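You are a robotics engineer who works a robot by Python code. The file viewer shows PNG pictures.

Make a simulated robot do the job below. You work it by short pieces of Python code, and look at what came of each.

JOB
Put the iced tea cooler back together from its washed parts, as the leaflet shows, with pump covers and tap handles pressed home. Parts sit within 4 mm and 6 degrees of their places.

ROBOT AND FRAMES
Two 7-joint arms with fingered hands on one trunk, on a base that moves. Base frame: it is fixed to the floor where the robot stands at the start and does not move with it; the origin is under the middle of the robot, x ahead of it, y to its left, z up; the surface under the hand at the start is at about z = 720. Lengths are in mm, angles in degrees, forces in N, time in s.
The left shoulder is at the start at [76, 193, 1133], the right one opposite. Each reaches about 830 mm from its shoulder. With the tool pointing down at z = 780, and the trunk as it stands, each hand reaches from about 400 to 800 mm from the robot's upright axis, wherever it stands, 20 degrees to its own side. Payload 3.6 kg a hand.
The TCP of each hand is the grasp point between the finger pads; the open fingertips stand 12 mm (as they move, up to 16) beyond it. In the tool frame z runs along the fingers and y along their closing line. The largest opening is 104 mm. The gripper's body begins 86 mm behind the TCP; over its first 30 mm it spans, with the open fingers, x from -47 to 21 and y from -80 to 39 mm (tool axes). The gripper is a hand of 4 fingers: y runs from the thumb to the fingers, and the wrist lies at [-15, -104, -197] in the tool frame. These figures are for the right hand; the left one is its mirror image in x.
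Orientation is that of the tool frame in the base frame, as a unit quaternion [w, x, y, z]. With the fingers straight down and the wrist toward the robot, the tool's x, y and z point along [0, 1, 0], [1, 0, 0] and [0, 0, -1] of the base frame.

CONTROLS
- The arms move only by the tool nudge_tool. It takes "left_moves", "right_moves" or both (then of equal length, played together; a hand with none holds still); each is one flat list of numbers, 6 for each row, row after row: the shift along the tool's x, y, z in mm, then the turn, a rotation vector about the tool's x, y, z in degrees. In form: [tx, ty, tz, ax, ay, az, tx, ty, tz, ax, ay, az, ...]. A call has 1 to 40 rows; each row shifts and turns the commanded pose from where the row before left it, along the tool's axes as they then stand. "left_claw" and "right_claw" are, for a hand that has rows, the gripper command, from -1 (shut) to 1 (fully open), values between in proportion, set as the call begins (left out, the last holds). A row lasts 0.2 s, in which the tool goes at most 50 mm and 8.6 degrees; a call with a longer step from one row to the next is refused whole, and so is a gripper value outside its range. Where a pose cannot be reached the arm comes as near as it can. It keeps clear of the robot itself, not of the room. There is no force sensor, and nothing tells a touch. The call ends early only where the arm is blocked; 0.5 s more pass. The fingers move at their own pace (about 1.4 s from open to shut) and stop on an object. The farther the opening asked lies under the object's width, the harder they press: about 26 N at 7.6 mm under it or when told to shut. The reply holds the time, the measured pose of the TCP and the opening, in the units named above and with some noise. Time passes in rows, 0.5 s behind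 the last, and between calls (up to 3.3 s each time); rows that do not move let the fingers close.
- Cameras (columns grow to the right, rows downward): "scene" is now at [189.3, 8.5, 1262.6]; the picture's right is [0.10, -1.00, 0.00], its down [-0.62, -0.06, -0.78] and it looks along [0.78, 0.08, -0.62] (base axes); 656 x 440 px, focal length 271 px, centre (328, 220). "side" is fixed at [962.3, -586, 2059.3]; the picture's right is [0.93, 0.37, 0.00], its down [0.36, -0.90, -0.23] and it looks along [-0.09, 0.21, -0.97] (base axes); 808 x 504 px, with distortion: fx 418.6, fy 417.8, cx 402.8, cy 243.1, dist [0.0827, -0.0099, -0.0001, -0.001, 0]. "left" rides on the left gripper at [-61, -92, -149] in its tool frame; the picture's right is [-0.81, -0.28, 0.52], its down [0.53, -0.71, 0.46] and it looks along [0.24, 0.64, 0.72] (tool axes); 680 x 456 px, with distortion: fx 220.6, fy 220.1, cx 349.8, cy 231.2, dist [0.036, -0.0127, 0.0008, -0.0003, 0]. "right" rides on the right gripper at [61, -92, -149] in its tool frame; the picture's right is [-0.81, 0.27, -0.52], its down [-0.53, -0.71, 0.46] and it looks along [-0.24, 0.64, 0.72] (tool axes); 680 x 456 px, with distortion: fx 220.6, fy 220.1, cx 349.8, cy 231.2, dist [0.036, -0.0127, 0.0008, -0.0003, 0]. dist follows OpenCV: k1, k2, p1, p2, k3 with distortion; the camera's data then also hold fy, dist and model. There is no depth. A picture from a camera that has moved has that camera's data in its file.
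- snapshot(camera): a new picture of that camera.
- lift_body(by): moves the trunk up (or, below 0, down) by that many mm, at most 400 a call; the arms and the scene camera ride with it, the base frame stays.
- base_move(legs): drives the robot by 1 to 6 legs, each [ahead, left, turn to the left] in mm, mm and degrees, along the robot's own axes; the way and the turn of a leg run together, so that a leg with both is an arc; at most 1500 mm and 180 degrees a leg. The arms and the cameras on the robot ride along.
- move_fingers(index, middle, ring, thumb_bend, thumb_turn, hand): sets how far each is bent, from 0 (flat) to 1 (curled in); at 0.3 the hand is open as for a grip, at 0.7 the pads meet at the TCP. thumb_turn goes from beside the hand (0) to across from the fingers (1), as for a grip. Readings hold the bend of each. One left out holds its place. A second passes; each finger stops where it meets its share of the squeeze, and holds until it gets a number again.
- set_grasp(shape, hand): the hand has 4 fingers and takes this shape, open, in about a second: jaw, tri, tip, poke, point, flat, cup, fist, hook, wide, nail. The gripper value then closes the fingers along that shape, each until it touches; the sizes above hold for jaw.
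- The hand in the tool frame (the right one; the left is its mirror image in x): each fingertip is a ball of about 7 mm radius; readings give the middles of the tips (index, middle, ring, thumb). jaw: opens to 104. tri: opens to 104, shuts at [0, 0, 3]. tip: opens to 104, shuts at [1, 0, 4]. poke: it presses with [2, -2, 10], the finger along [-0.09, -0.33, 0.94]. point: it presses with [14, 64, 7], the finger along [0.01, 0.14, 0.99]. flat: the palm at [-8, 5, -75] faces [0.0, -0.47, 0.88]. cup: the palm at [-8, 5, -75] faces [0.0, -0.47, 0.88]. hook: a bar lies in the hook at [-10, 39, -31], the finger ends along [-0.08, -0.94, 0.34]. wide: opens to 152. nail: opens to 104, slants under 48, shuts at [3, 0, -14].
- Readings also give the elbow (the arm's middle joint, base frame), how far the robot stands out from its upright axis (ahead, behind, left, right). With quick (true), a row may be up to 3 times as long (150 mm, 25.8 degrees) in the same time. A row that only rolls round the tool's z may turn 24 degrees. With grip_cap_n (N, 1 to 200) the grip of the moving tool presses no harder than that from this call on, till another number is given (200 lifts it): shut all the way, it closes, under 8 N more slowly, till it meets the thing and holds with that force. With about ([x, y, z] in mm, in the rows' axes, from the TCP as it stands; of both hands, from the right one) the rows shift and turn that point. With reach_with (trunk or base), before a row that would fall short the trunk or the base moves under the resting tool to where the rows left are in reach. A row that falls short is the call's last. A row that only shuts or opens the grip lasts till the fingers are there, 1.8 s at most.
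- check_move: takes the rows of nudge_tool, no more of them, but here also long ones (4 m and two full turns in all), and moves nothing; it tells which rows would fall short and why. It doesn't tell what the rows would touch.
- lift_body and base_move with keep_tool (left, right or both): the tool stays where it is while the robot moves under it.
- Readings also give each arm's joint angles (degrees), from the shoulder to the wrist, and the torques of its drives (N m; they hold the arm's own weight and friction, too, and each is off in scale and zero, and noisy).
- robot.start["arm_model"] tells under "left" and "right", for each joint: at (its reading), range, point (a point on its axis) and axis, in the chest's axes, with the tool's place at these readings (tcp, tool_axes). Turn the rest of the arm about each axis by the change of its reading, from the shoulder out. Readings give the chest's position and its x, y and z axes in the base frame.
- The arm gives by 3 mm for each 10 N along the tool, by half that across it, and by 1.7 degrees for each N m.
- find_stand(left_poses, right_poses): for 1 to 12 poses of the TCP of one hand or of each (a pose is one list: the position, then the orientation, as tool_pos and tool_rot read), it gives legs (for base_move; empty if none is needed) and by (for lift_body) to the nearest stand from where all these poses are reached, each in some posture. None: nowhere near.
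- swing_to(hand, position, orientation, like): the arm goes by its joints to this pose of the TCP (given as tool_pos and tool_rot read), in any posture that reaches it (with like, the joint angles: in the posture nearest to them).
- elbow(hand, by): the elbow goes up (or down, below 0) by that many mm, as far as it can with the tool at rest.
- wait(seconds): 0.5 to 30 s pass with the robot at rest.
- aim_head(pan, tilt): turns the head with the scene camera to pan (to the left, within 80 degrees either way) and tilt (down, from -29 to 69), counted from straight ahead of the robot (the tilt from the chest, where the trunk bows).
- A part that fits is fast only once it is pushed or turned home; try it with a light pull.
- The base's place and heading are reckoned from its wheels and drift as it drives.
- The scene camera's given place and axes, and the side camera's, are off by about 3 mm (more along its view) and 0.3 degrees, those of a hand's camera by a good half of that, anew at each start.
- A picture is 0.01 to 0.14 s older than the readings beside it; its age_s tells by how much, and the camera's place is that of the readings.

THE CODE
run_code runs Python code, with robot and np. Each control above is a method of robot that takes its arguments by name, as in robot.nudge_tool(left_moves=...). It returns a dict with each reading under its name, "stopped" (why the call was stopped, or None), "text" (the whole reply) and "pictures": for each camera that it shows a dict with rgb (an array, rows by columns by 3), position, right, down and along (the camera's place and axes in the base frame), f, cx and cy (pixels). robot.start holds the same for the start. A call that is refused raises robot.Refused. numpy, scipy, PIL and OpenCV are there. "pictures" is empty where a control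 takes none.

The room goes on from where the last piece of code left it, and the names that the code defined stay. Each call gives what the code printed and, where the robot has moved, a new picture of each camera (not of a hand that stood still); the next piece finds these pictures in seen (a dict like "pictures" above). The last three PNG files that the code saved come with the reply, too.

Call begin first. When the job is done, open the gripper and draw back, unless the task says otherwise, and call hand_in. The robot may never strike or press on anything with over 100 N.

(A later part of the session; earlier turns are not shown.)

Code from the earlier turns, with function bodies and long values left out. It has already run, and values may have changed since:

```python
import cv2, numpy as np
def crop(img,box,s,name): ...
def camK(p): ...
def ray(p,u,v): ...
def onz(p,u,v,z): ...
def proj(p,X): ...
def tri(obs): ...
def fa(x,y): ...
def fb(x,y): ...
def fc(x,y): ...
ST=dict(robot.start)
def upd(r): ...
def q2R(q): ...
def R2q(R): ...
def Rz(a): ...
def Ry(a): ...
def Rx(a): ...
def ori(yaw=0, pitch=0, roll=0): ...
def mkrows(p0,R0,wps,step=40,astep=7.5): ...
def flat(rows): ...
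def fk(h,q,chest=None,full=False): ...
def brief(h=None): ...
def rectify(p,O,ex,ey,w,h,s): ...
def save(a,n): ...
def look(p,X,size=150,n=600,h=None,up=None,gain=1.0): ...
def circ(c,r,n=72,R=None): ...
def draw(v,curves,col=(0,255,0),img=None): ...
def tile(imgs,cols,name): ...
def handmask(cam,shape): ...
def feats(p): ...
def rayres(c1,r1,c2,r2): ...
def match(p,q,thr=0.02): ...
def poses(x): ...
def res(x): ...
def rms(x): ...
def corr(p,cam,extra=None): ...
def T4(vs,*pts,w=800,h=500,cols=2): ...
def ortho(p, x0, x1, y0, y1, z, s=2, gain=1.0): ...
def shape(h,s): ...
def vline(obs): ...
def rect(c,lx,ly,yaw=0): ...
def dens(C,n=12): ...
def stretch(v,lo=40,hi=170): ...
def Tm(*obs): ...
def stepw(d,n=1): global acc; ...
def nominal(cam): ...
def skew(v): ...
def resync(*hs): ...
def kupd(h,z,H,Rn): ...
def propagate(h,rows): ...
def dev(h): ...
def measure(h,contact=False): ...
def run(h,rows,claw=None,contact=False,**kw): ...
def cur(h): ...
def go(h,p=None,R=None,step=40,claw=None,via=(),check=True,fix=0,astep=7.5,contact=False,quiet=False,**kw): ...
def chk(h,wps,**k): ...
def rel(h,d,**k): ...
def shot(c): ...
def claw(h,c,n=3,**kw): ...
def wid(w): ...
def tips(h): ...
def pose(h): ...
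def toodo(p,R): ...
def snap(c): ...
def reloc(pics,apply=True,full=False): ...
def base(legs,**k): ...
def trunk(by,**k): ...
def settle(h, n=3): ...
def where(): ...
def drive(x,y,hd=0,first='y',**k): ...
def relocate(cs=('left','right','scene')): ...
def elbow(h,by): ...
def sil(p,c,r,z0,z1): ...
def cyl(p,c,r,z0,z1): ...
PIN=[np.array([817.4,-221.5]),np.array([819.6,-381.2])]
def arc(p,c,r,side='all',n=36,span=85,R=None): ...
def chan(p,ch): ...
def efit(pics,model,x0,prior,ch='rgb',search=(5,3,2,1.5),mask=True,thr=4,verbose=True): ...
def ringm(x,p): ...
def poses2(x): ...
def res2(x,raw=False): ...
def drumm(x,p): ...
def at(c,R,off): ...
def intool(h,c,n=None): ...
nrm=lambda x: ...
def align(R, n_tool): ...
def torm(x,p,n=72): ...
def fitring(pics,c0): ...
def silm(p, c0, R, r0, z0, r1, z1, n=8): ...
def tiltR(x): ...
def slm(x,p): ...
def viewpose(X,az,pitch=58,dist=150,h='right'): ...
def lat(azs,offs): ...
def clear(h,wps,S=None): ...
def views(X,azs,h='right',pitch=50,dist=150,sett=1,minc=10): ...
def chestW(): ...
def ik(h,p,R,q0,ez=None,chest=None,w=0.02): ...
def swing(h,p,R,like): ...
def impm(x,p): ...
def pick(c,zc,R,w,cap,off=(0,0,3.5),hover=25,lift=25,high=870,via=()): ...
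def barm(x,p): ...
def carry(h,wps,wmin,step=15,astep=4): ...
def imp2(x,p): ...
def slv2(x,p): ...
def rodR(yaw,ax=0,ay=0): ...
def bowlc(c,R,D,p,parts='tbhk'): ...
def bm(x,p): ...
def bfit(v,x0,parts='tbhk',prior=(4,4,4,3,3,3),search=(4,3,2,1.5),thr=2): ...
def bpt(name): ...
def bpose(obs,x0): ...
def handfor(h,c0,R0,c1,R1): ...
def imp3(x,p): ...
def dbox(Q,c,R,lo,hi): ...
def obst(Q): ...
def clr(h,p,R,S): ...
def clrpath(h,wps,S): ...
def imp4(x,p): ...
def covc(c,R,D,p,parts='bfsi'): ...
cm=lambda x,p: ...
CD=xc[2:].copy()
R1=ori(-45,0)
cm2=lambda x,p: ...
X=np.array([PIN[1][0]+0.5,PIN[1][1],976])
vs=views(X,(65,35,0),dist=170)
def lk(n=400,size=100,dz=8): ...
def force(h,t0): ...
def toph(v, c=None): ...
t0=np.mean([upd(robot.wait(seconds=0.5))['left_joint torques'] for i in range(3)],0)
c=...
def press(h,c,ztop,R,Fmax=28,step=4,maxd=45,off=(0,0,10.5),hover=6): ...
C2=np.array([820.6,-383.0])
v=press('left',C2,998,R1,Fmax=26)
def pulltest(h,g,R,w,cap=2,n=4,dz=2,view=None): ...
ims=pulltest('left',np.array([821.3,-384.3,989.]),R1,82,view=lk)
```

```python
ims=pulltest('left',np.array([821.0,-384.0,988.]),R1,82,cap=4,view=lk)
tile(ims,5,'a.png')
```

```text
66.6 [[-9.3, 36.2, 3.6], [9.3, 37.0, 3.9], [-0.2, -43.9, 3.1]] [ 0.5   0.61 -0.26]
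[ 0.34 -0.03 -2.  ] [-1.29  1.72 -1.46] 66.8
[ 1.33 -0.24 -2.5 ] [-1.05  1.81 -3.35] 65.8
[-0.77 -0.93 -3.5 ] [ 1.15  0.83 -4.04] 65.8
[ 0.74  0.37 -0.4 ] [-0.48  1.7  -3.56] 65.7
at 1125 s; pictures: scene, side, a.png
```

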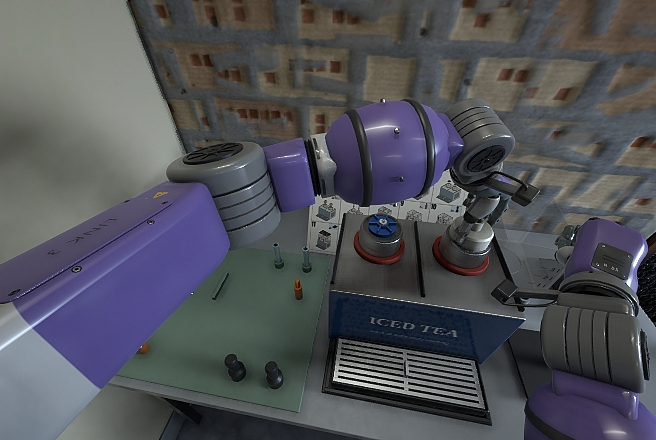

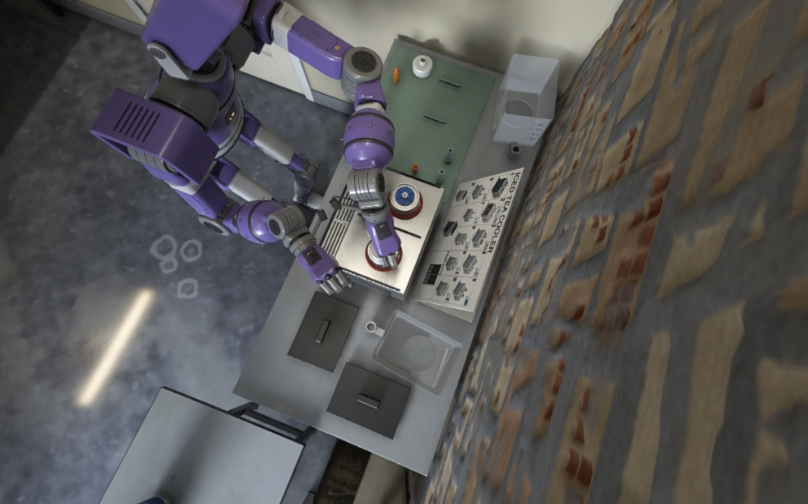

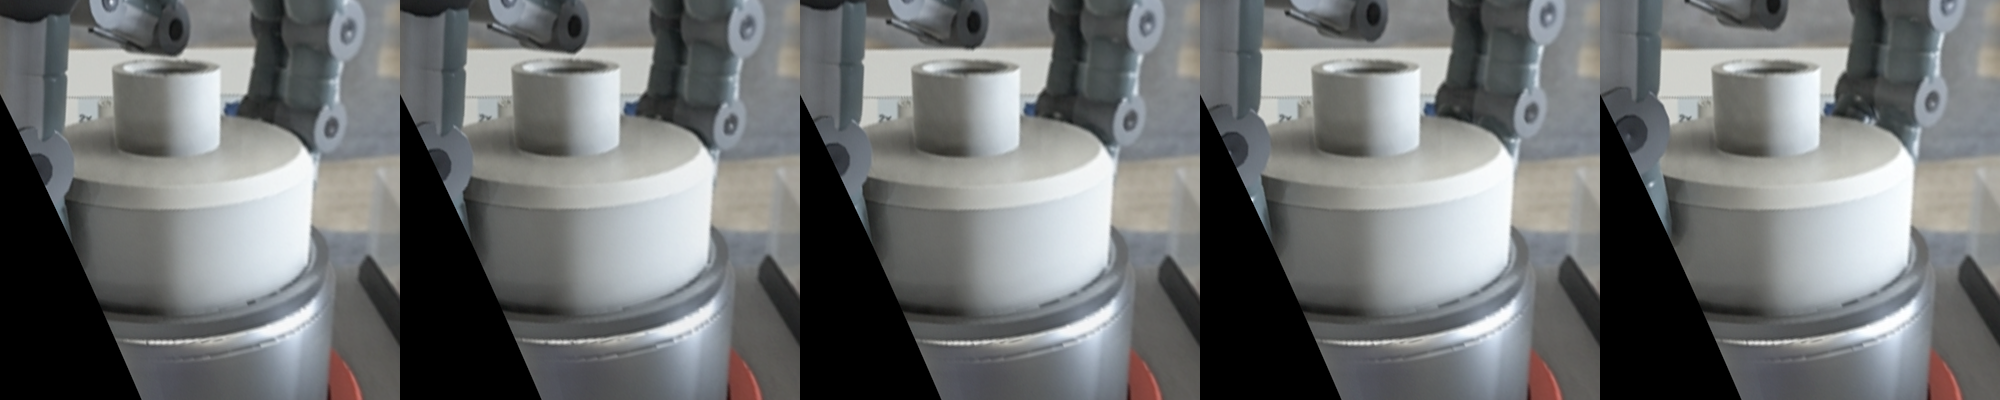

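```python
claw('left',wid(84),4,contact=True); rel('left',[0,0,25],step=8); claw('left',wid(40),4)
press('left',C2,998,R1,Fmax=14); STACK=[993,1016]
rel('left',[0,0,40]); go('right',[760,-640,1080],ori(-10,40))
go('left',[760,150,960],ori(-10,5),via=[(np.array([810,-200,1060.]),R1),(np.array([810,0,1040.]),ori(-35,3))],claw=wid(88))
Cv=[]
for p,R in (([700,290,860],ori(20,5)),([690,350,850],ori(10,10)),([670,340,840],ori(50,15))):
    go('left',p,R,step=25,astep=5); settle('left',2); Cv.append(shot('left')); print(ST['left_elbow'],ST['stands out'])
XC=np.array([666,330,750.])
cm3=lambda x,p: covc(np.array([x[0],x[1],725.5]),np.eye(3),CD,p,'bfsig')
xc=efit(Cv,cm3,[665,330],[4,4],search=(4,3,2,1.5),thr=2)
tile([draw(look(v,XC,130,530,gain=1.2),cm3(xc,v)) for v in Cv],3,'a.png')
```

```text
go left est [ 820.49 -384.91 1020.96] meas-est [-0.77 -1.41 -0.06] [-0.14 -0.16  0.01] w 85.3
4 [-1.16 -0.42  6.2 ] [ 3.27 -3.71  8.97] [[-9.4, 26.8, 5.0], [8.8, 26.6, 4.2], [0.7, -27.7, 3.6]]
8 [-1.36 -0.42 10.1 ] [ 3.4  -4.08 12.92] [[-8.1, 27.4, 4.1], [8.8, 26.6, 4.2], [0.7, -27.7, 3.6]]
12 [-1.36 -0.12 14.1 ] [ 4.82 -4.63 16.25] [[-8.1, 27.4, 4.1], [8.8, 26.6, 4.2], [0.7, -27.7, 3.6]]
go left est [ 819.9  -382.56 1059.07] meas-est [-0.46 -0.06  1.03] [0.01 0.18 0.11] w 40.1
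go right est [ 759.89 -640.33 1079.76] meas-est [-0.07 -0.32 -0.26] [-0.21 -0.12 -0.35] w 96.4
go left est [760.69 150.8  959.  ] meas-est [ 0.17  0.26 -0.2 ] [-0.14  0.03 -0.01] w 89.3
go left est [699.7  289.7  860.62] meas-est [-0.09 -0.15  0.27] [-0.01  0.07  0.01] w 89.3
[338.9, 309.1, 1199.3] [511.0, 260.0, 585.0, 521.0]
go left est [689.94 350.38 850.24] meas-est [-0.14  0.62  0.36] [ 0.02 -0.29 -0.  ] w 89.3
[325.9, 310.4, 1208.7] [511.0, 260.0, 619.0, 521.0]
go left est [669.65 339.75 839.62] meas-est [-0.4  -0.26 -0.42] [-0.18 -0.07 -0.13] w 89.3
[347.0, 307.7, 1186.4] [511.0, 260.0, 598.0, 521.0]
fit [664.51 332.14] n [45, 99, 94] med [0.3, 0.29, 0.31]
at 1155 s; pictures: scene, right, left, side, a.png
```

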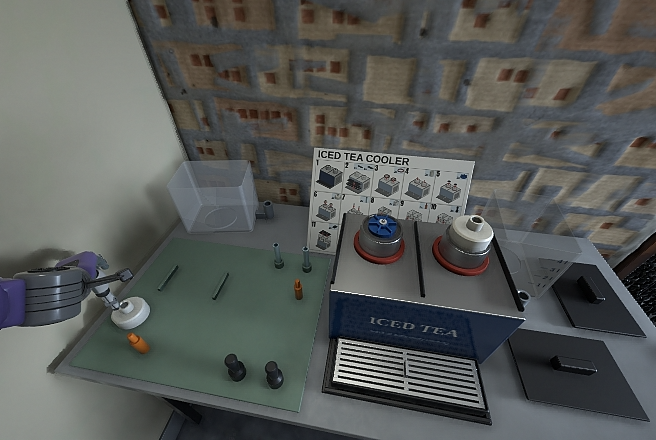

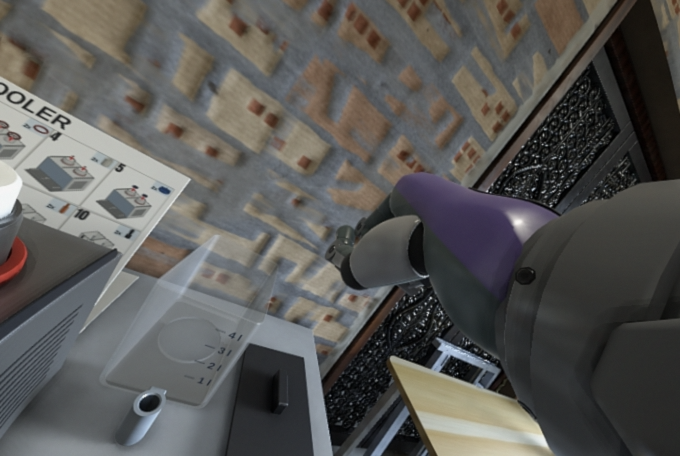

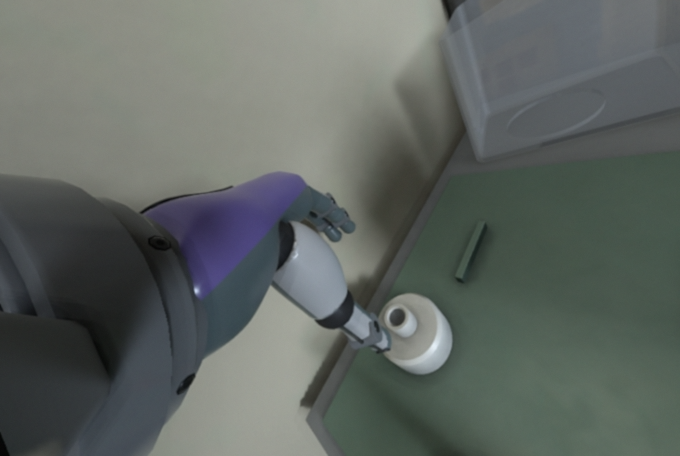

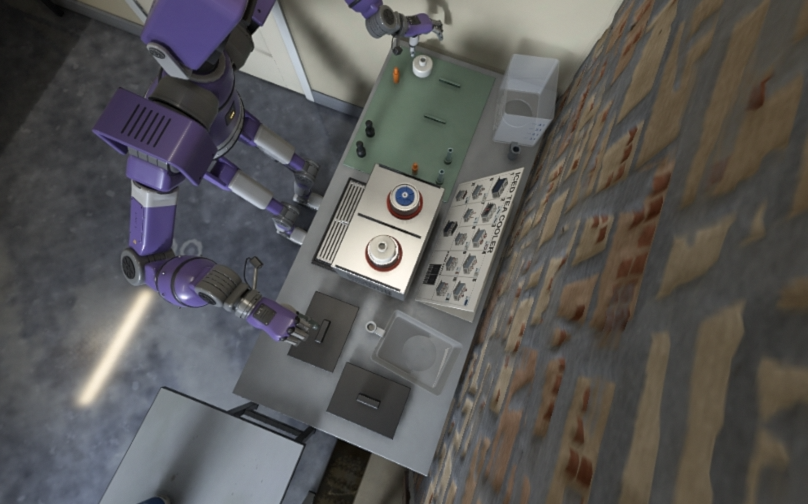

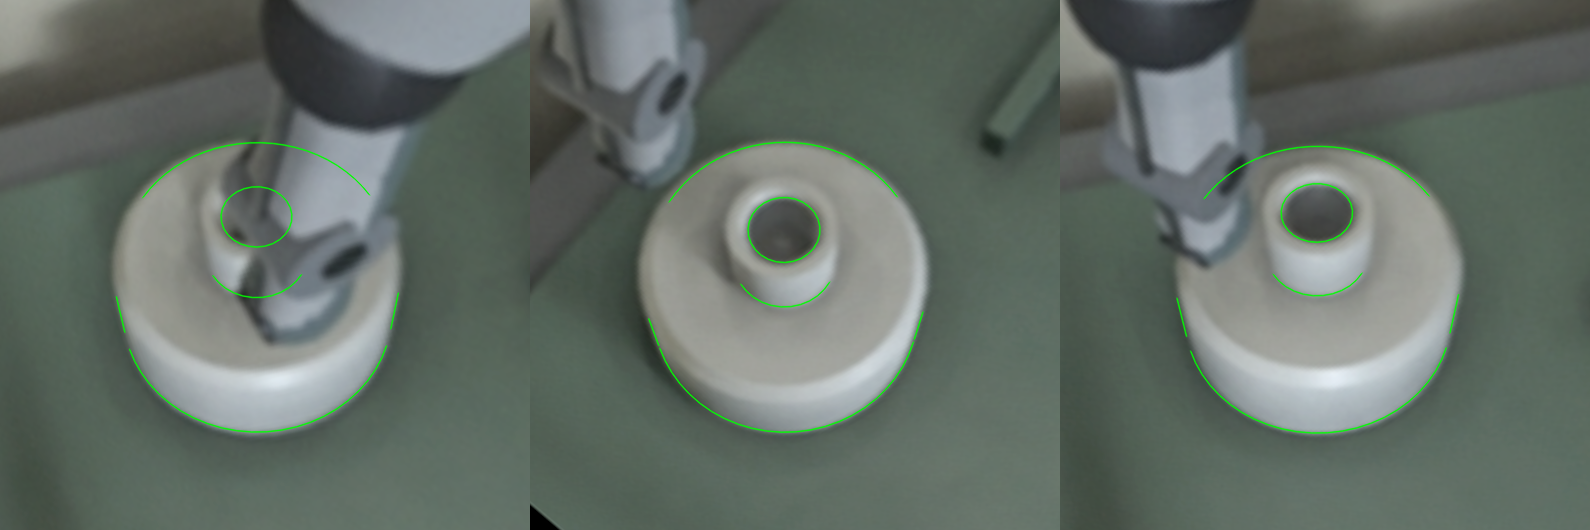

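```python
R0_=ori(15,0)
r4=pick(xc,741,R0_,86,12,high=830,hover=40,lift=30,off=(0,-1,3.5))
v,sc=r4[2],r4[3]
xh=efit([v,sc],cm2,[663,332,755.5,0,0],[3,3,1,2,2],search=(3,2,1.5),thr=2,mask=False); cT,nT=intool('left',xh[:3],tiltR(xh)[:,2]); print(cT,nT)
tile([look(r4[1],XC,130,530,gain=1.2)]+[draw(look(q,XC+[0,0,30],130,530,gain=1.2),cm2(xh,q)) for q in (v,sc)],3,'a.png')
R1=ori(-45,0)
print(chk('left',[(np.array([700,300,860.]),R0_),(np.array([780,150,960.]),ori(-10,0)),(np.array([810,0,1050.]),R1),(np.array([818,-222,1045.]),R1)])[:200])
```

```text
[[-7.8, 50.2, 4.0], [7.8, 49.8, 3.1], [25.4, -6.6, -56.6], [-0.7, -51.4, 3.0]] [347.5, 309.1, 1180.1]
go left est [665.47 332.4  744.5 ] meas-est [ 1.34 -0.89  1.4 ] [-0.23 -0.11  0.  ] w 85.7
62.8 [[-8.6, 39.0, 3.7], [9.0, 39.8, 3.9], [25.5, -5.2, -64.8], [-1.5, -37.9, 3.6]] (array([ 1.04, -0.79,  1.7 ]), array([-0.23, -0.11,  0.17]))
go left est [665.35 332.07 774.8 ] meas-est [-0.24 -0.66  0.6 ] [-0.06 -0.08  0.14] w 62.8
62.8 [[-8.6, 39.0, 3.7], [9.0, 39.8, 3.9], [24.6, -5.6, -65.3], [-1.5, -37.9, 3.6]]
fit [665.24 333.08 755.7    0.69   1.21] n [76, 87] med [0.25, 0.48]
[ 1.13 -0.27 18.92] [-0.02  0.02 -1.  ]
every row is in reach
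left fingertips at the last pose, as now bent (base frame): [[838.0, -253.0, 1041.0], [852.0, -241.0, 1041.0], [831.0, -198.0, 1110.0], [789.0, -193.0, 1042.0]]
at 1165 s; pictures: scene, left, side, a.png
```

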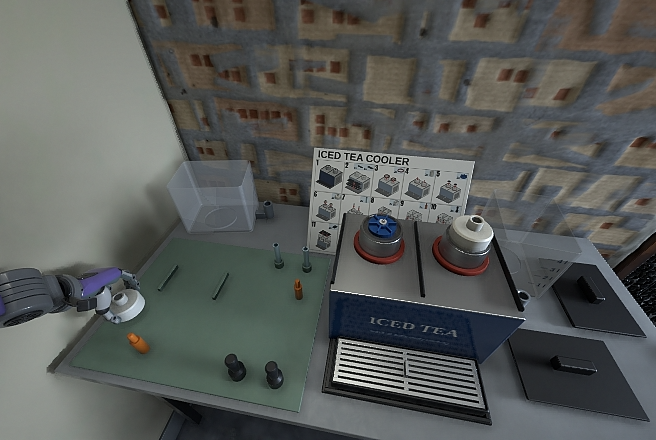

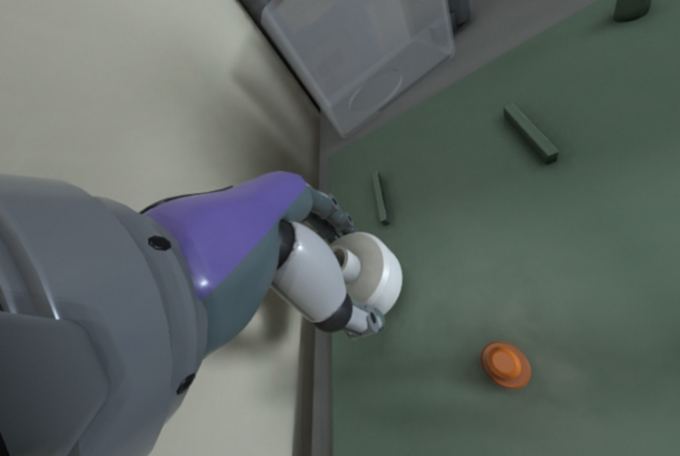

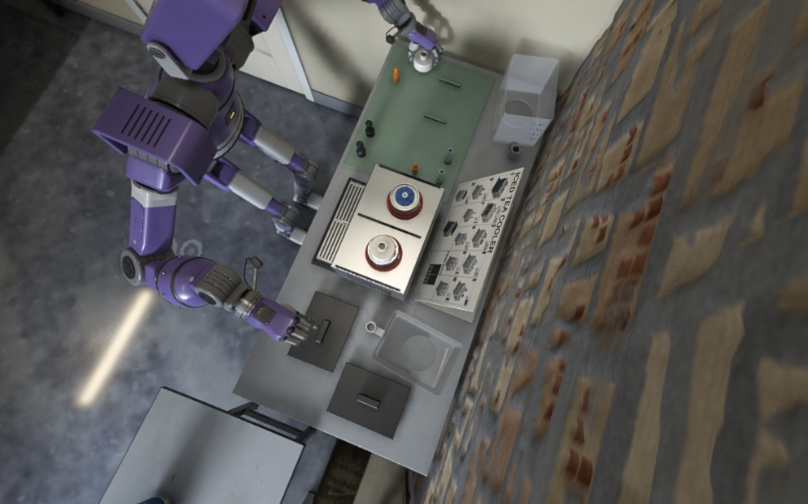

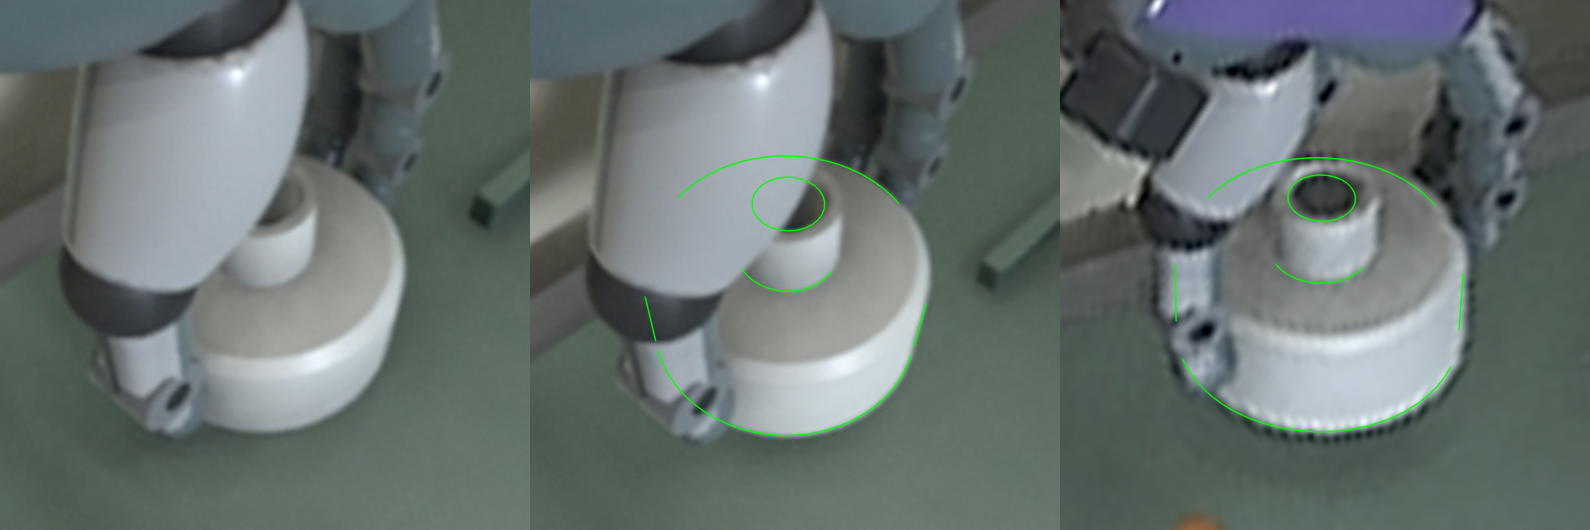

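```python
cT=np.array([0.8,0.5,19.2]); tgt=at([818.2,-222.3,1000],R1,cT)
carry('left',[(np.array([700,300,860.]),R0_),(np.array([780,150,960.]),ori(-10,0)),(np.array([810,0,1050.]),R1),(tgt+[0,0,25],R1),(tgt,R1)],58,step=25)
X=np.array([PIN[0][0]+0.8,PIN[0][1],980])
p,R=viewpose(X,35,50,170); print(p, clear('right',[(p+[0,-50,70],R),(p,R)]))
go('right',p+[0,-50,70],R)
rel('left',[0,0,-8],step=4)
vs=views(X,(35,5,60),dist=170)
tile([look(v,X,110,530,gain=1.3) for v in vs],3,'a.png'); print(cur('left')[0])
```

```text
[700.58 300.2  859.93] 62.8 [[-8.6, 39.0, 3.7], [9.0, 39.8, 3.9], [-1.5, -37.9, 3.6]]
[780.49 150.01 959.9 ] 62.2 [[-8.6, 39.0, 3.7], [9.0, 39.8, 3.9], [-1.5, -37.9, 3.6]]
[ 809.04   -1.41 1050.84] 62.2 [[-8.6, 39.0, 3.7], [9.0, 39.8, 3.9], [-1.5, -37.9, 3.6]]
[ 817.34 -221.54 1044.02] 62.4 [[-8.6, 39.0, 3.7], [9.0, 39.8, 3.9], [-1.5, -37.9, 3.6]]
[ 817.41 -222.48 1018.98] 62.3 [[-8.6, 39.0, 3.7], [8.8, 40.3, 5.6], [-0.3, -37.5, 2.5]]
[ 867.9  -359.58 1022.16] -1.6136370524849113
go right est [ 867.95 -409.32 1091.61] meas-est [-0.03  0.17 -0.21] [-0.06  0.12 -0.12] w 96.4
go left est [ 817.26 -222.37 1010.8 ] meas-est [-0.36  0.36 -0.5 ] [-0.07  0.16  0.09] w 62.0
clear -2; Traceback (most recent call last):
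  File "code145", line 7, in <module>
    vs=views(X,(35,5,60),dist=170)
  File "code73", line 24, in views
    if c<minc: raise RuntimeError('too close')
               ^^^^^^^^^^^^^^^^^^^^^^^^^^^^^^^
RuntimeError: too close
at 1176 s; pictures: scene, right, left, side
```

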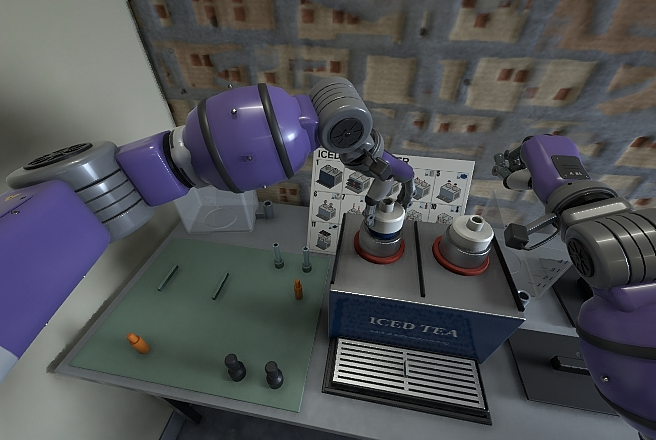

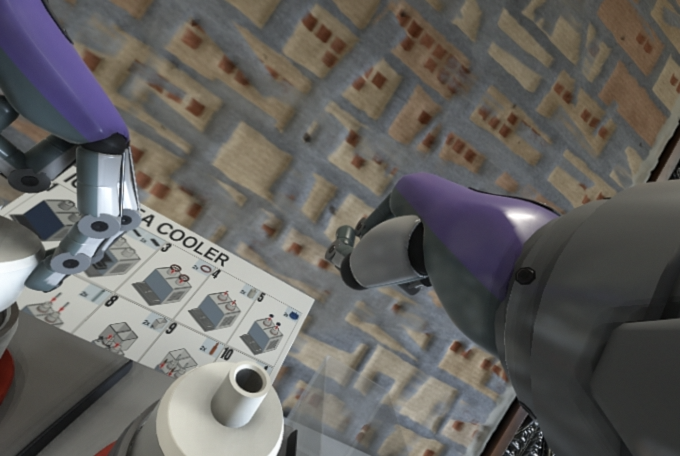

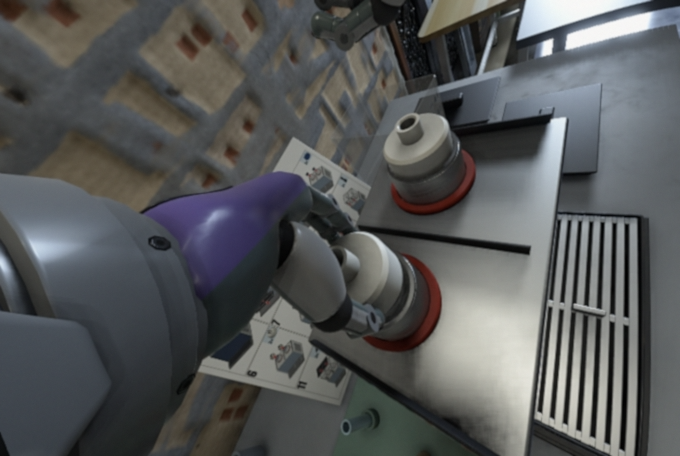

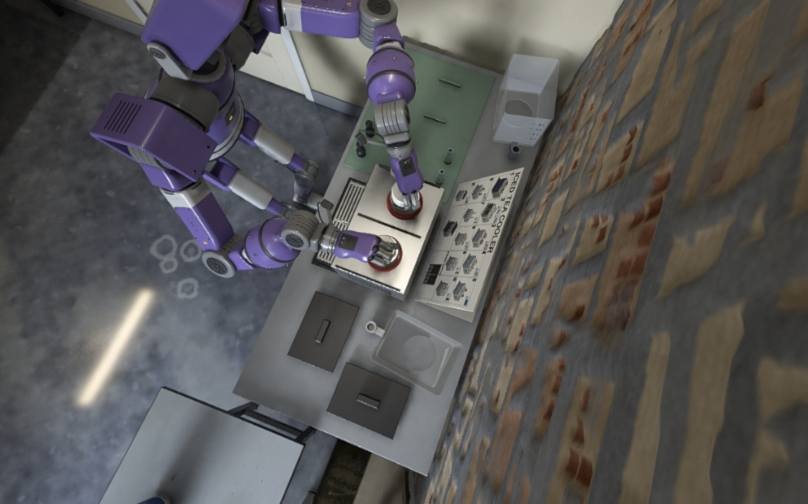

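```python
for az in (5,35,60): print(az, clear('right',[viewpose(X+[0,0,30],az,50,170)]))
vs=views(X+[0,0,30],(35,5,60),dist=170)
tile([look(v,X+[0,0,15],120,530,gain=1.3) for v in vs],3,'a.png'); print(cur('left')[0])
```

```text
5 53.24515573277061
35 27.26929412739389
60 38.87836072576226
clear 27; clear 26; clear 30; [67.4, 45.9, -44.1, 99.9, 29.2, -17.5, 30.0] [497.6, -599.0, 1055.0]
[ 817.26 -222.37 1010.8 ]
at 1184 s; pictures: scene, right, side, a.png
```

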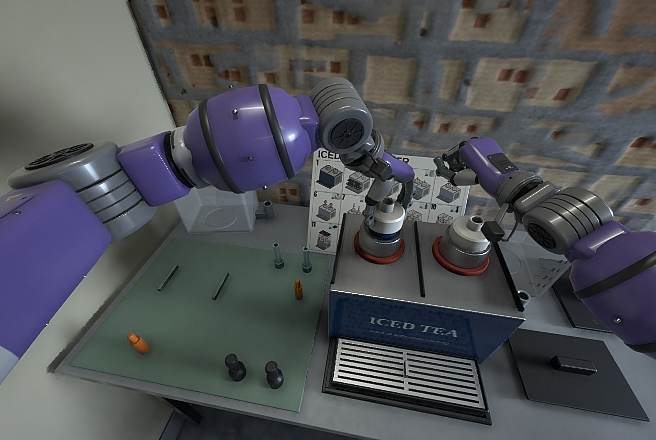

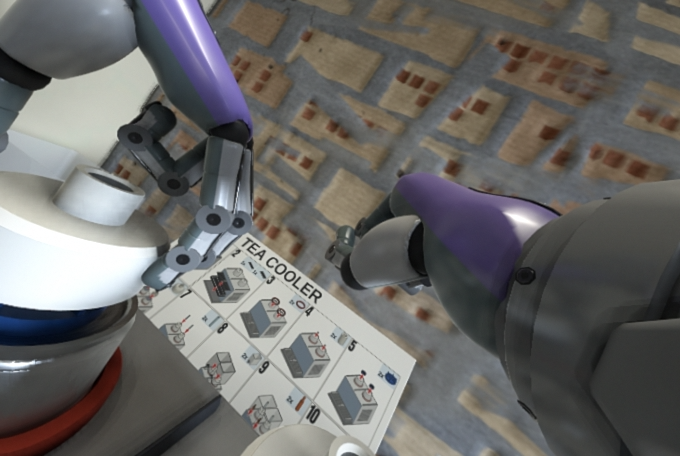

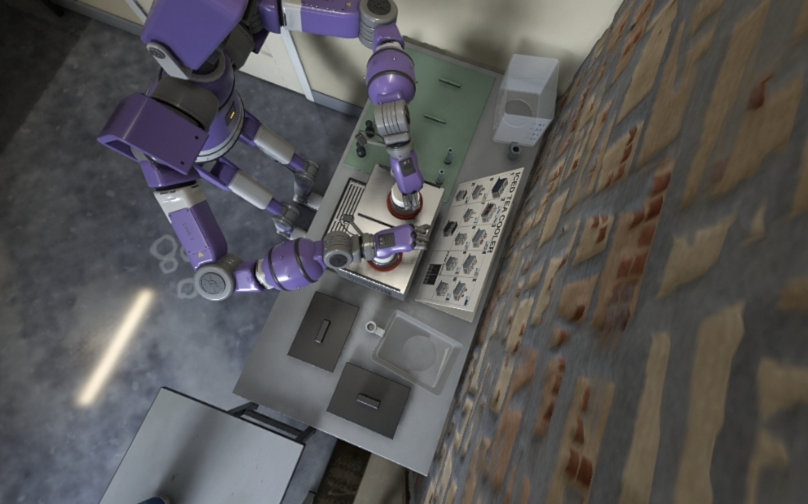

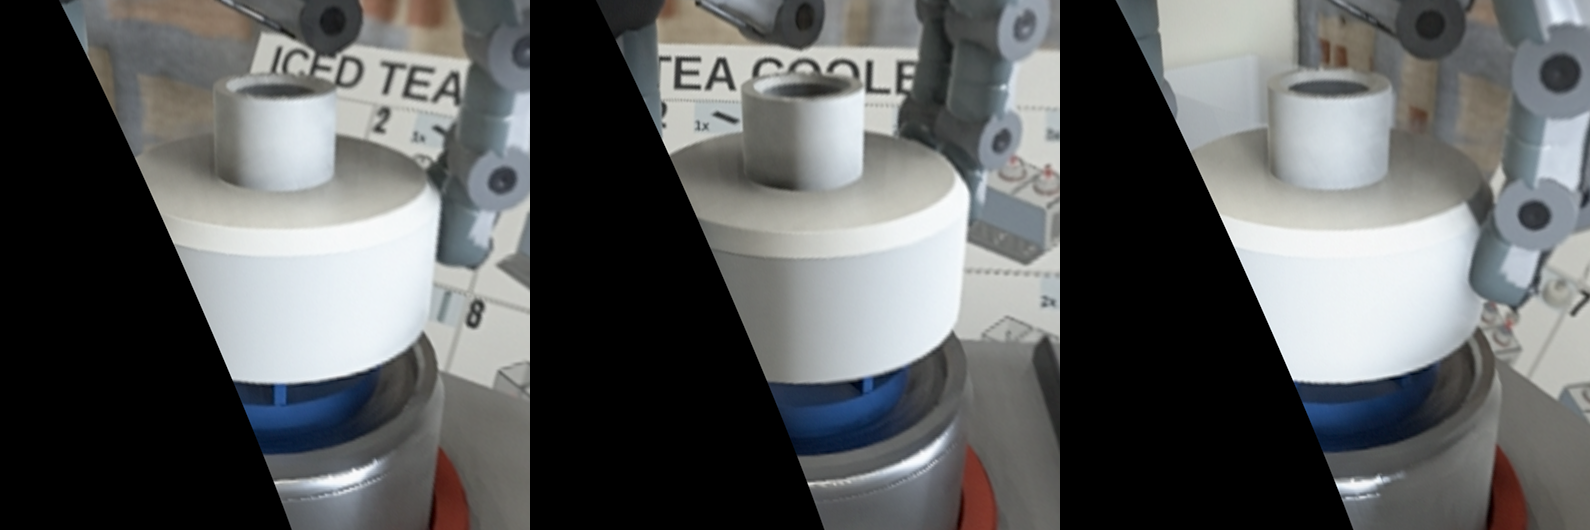

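```python
rel('left',[0,0.6,-16.2],step=3,contact=True)
X=np.array([PIN[0][0]+0.8,PIN[0][1],976])
vs=views(X+[0,0,34],(60,35,0),dist=170)
ims=[]
for v in vs:
    r_=look(v,X,110,530)['right']; ims.append(look(v,X+r_*20,60,530,gain=1.3))
tile(ims,3,'a.png'); print(cur('left')[0],ST['left_fingertips'])
```

```text
go left est [ 817.26 -221.77  994.6 ] meas-est [-0.47 -1.24  0.5 ] [-0.07  0.16  0.09] w 62.6
clear 38; clear 27; clear 28; [41.0, 11.4, -36.1, 129.8, -56.9, -87.2, 46.2] [436.0, -432.7, 918.2]
[ 817.26 -221.77  994.6 ] [[-8.9, 38.9, 4.2], [9.1, 39.4, 3.7], [25.4, -5.1, -65.8], [-0.3, -37.8, 2.5]]
at 1193 s; pictures: scene, right, left, side, a.png
```

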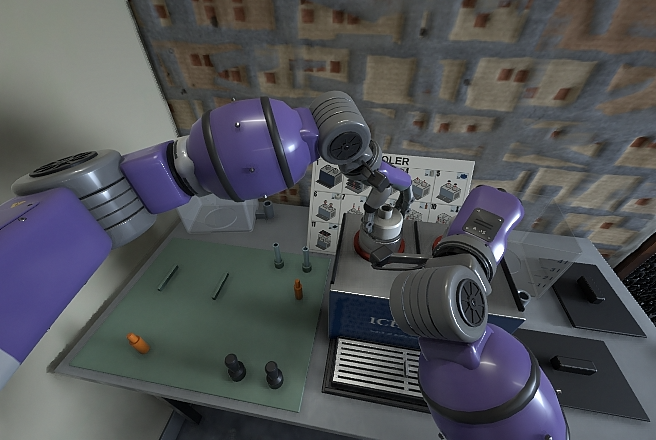

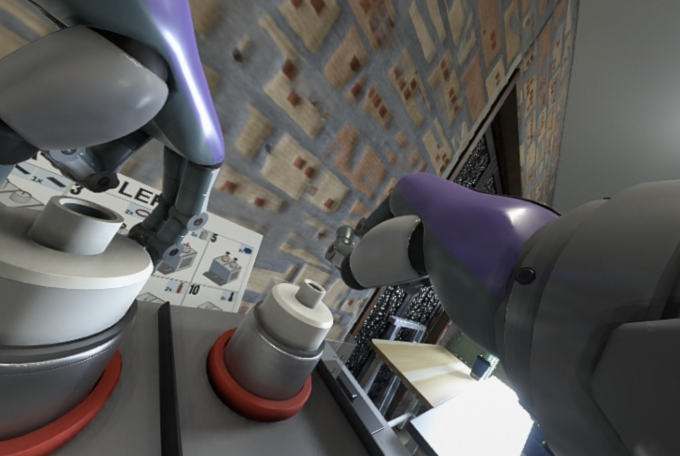

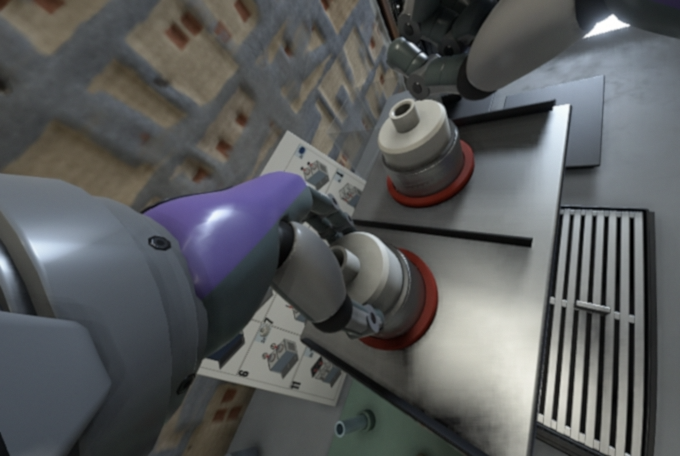

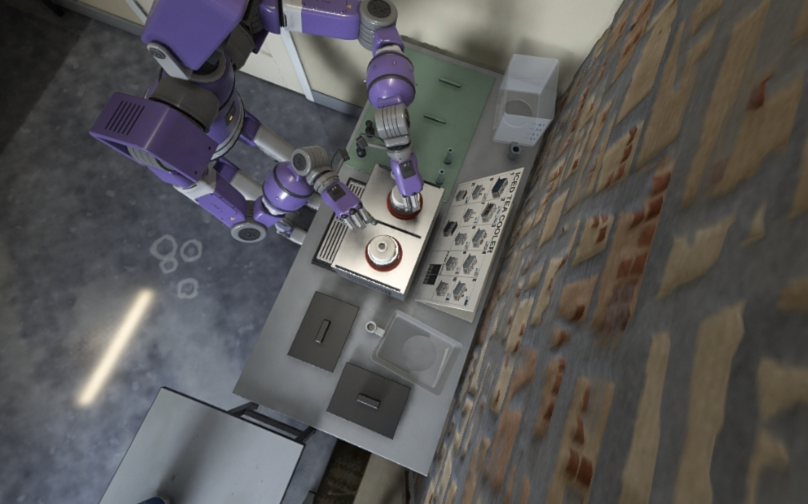

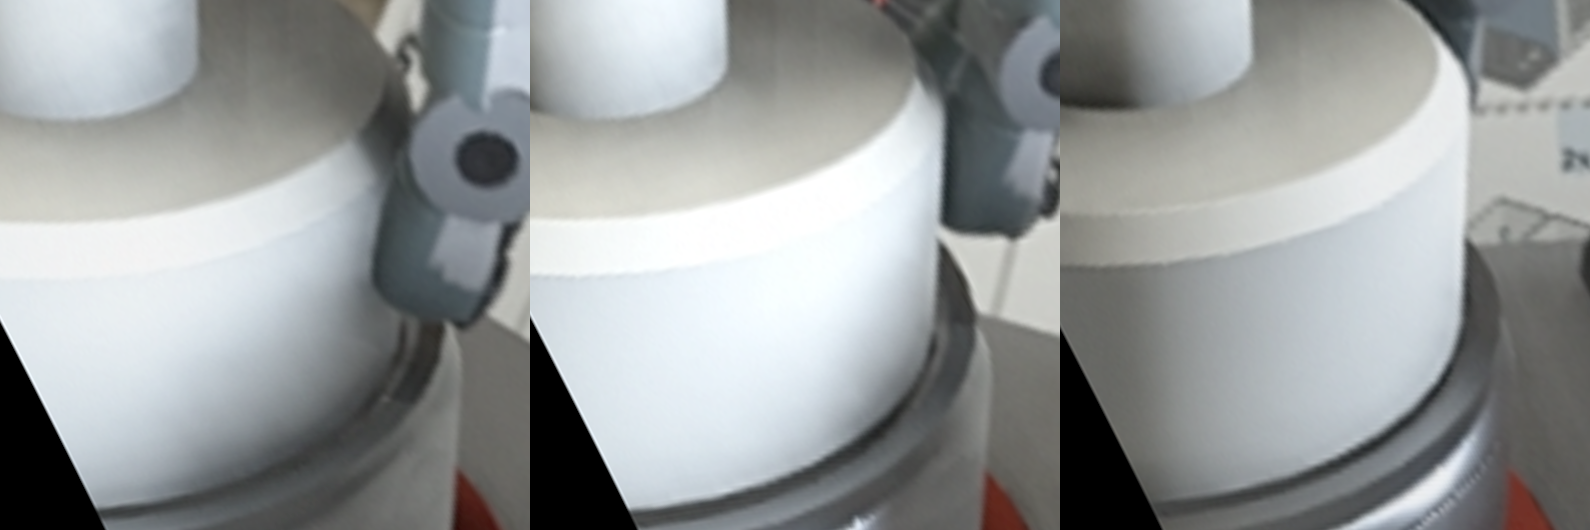

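```python
t0=np.mean([upd(robot.wait(seconds=0.5))['left_joint torques'] for i in range(2)],0)
rel('left',[0,0.3,0],contact=True,quiet=True)
ims=[lk()]
for i in range(5):
    rel('left',[0,0,-2.2],step=1.2,contact=True,quiet=True); ims.append(lk()); print(cur('left')[0],dev('left')[0],force('left',t0))
rel('left',[0,0,4],step=2,contact=True,quiet=True); claw('left',wid(84),5,contact=True); ims.append(lk())
rel('left',[0,0,33],step=8); claw('left',wid(40),4); settle('left',1); ims.append(lk())
tile(ims,4,'a.png')
```

```text
[ 817.26 -221.47  992.4 ] [-0.76 -0.04 -0.8 ] [-0.21  0.12 -0.03]
[ 817.26 -221.47  990.2 ] [-0.36 -0.24  0.7 ] [ 0.22 -0.24  0.99]
[ 817.26 -221.47  988.  ] [-0.36 -0.34  2.6 ] [-0.19 -0.17  2.76]
[ 817.26 -221.47  985.8 ] [-2.05  1.37  4.2 ] [ 1.15 -0.4   4.83]
[ 817.26 -221.47  983.6 ] [-1.86  0.87  5.9 ] [0.51 0.18 6.95]
go left est [ 817.72 -221.37 1020.47] meas-est [ 0.69  0.15 -0.17] [-0.09  0.22  0.07] w 82.9
at 1205 s; pictures: scene, left, side, a.png
```

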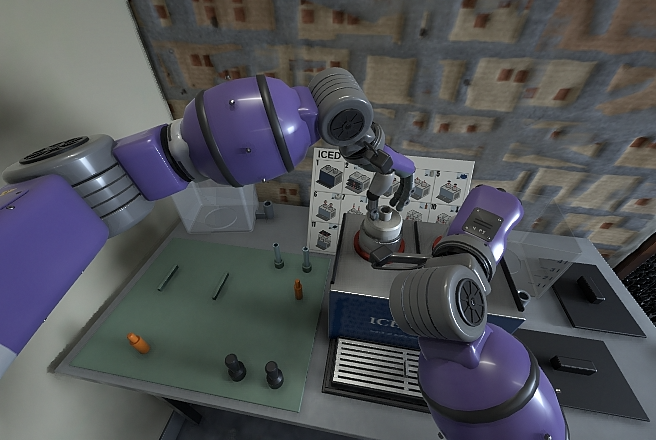

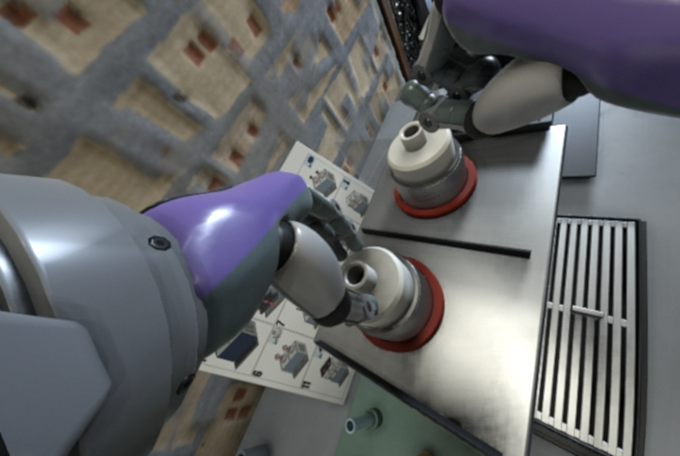

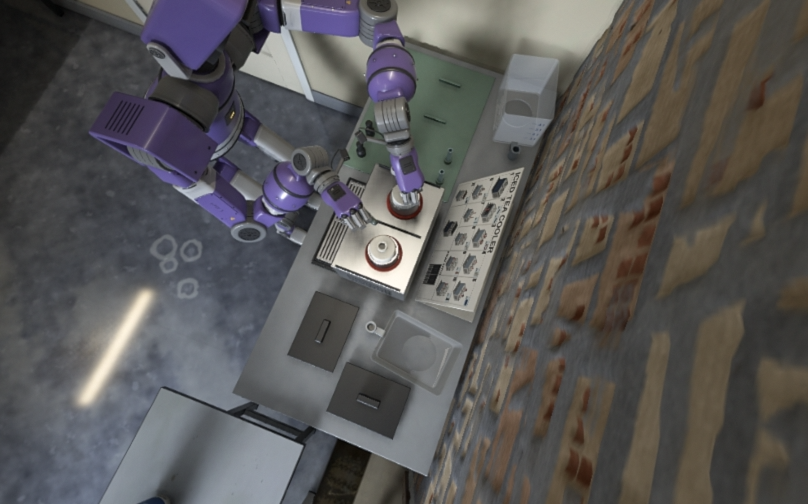

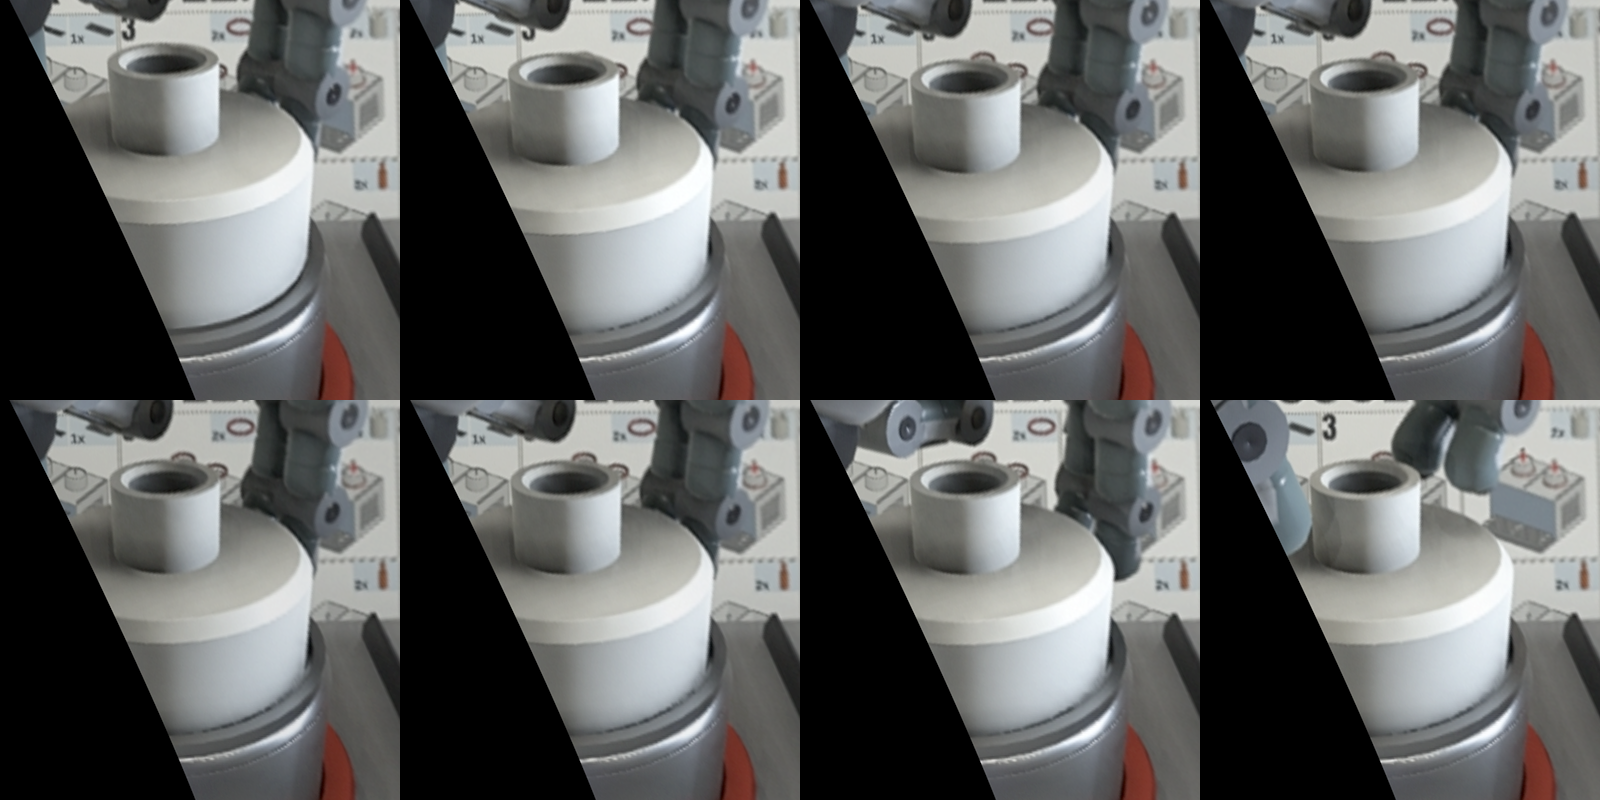

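```python
C1=np.array([817.9,-221.6])
v=press('left',C1,998,R1,Fmax=24)
ims=[lk()]+pulltest('left',np.array([817.6,-221.6,988.]),R1,82,cap=4,view=lk)
claw('left',wid(84),4,contact=True); rel('left',[0,0,25],step=8); claw('left',wid(40),4)
press('left',C1,998,R1,Fmax=14); STACK=[1016,1016]; rel('left',[0,0,30]); ims.append(lk())
tile(ims,4,'a.png')
```

```text
4 [-0.2  -0.01  7.1 ] [ 0.63 -1.36  8.01] [[-7.9, 26.8, 4.3], [8.8, 27.6, 4.0], [0.2, -27.4, 3.1]]
8 [-0.5  -1.01 10.7 ] [ 1.82 -2.02 12.2 ] [[-9.2, 27.0, 3.6], [8.8, 27.6, 4.0], [0.2, -27.4, 3.1]]
12 [-0.71 -2.31 15.3 ] [ 1.7  -1.79 16.5 ] [[-7.7, 27.7, 4.0], [9.4, 27.2, 3.6], [1.3, -28.9, 2.4]]
16 [-1.01 -1.91 19.1 ] [ 1.01 -2.09 20.85] [[-9.4, 27.6, 4.4], [9.5, 23.2, 3.4], [0.8, -28.2, 1.6]]
20 [-0.41 -2.41 22.9 ] [ 3.56 -3.33 24.28] [[-9.4, 27.6, 4.4], [9.1, 25.4, 2.9], [0.5, -29.1, 2.1]]
63.9 [[-8.9, 38.4, 4.2], [10.0, 38.4, 4.0], [-0.4, -40.6, 2.9]] [2.11 0.17 0.08]
[ 0.9  -0.12 -2.3 ] [ 3.94 -1.2  -2.47] 64.0
[ 0.31  1.29 -3.  ] [ 2.08  0.18 -3.33] 64.3
[ 0.8  -0.02 -1.  ] [-0.61  1.87 -2.12] 64.3
[-0.4  -0.11  0.3 ] [ 0.32  0.08 -0.57] 63.4
go left est [ 817.38 -221.86 1020.36] meas-est [-0.29 -0.35 -0.86] [ 0.07 -0.17  0.01] w 84.8
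4 [1.1  0.08 7.  ] [ 4.22 -3.11  5.96] [[-8.9, 26.7, 3.7], [9.5, 26.9, 3.4], [0.2, -28.6, 4.0]]
8 [ 1.2   0.18 11.7 ] [ 3.57 -2.41 10.75] [[-8.9, 26.7, 3.7], [9.5, 26.9, 3.4], [1.1, -28.6, 3.2]]
12 [ 1.1  -0.02 16.1 ] [ 4.85 -1.9  15.67] [[-8.9, 26.2, 3.5], [9.5, 26.9, 3.4], [1.1, -28.6, 3.2]]
go left est [ 817.32 -221.64 1048.63] meas-est [-0.31  0.33  0.47] [-0.15 -0.06 -0.17] w 39.5
at 1236 s; pictures: scene, left, side, a.png
```

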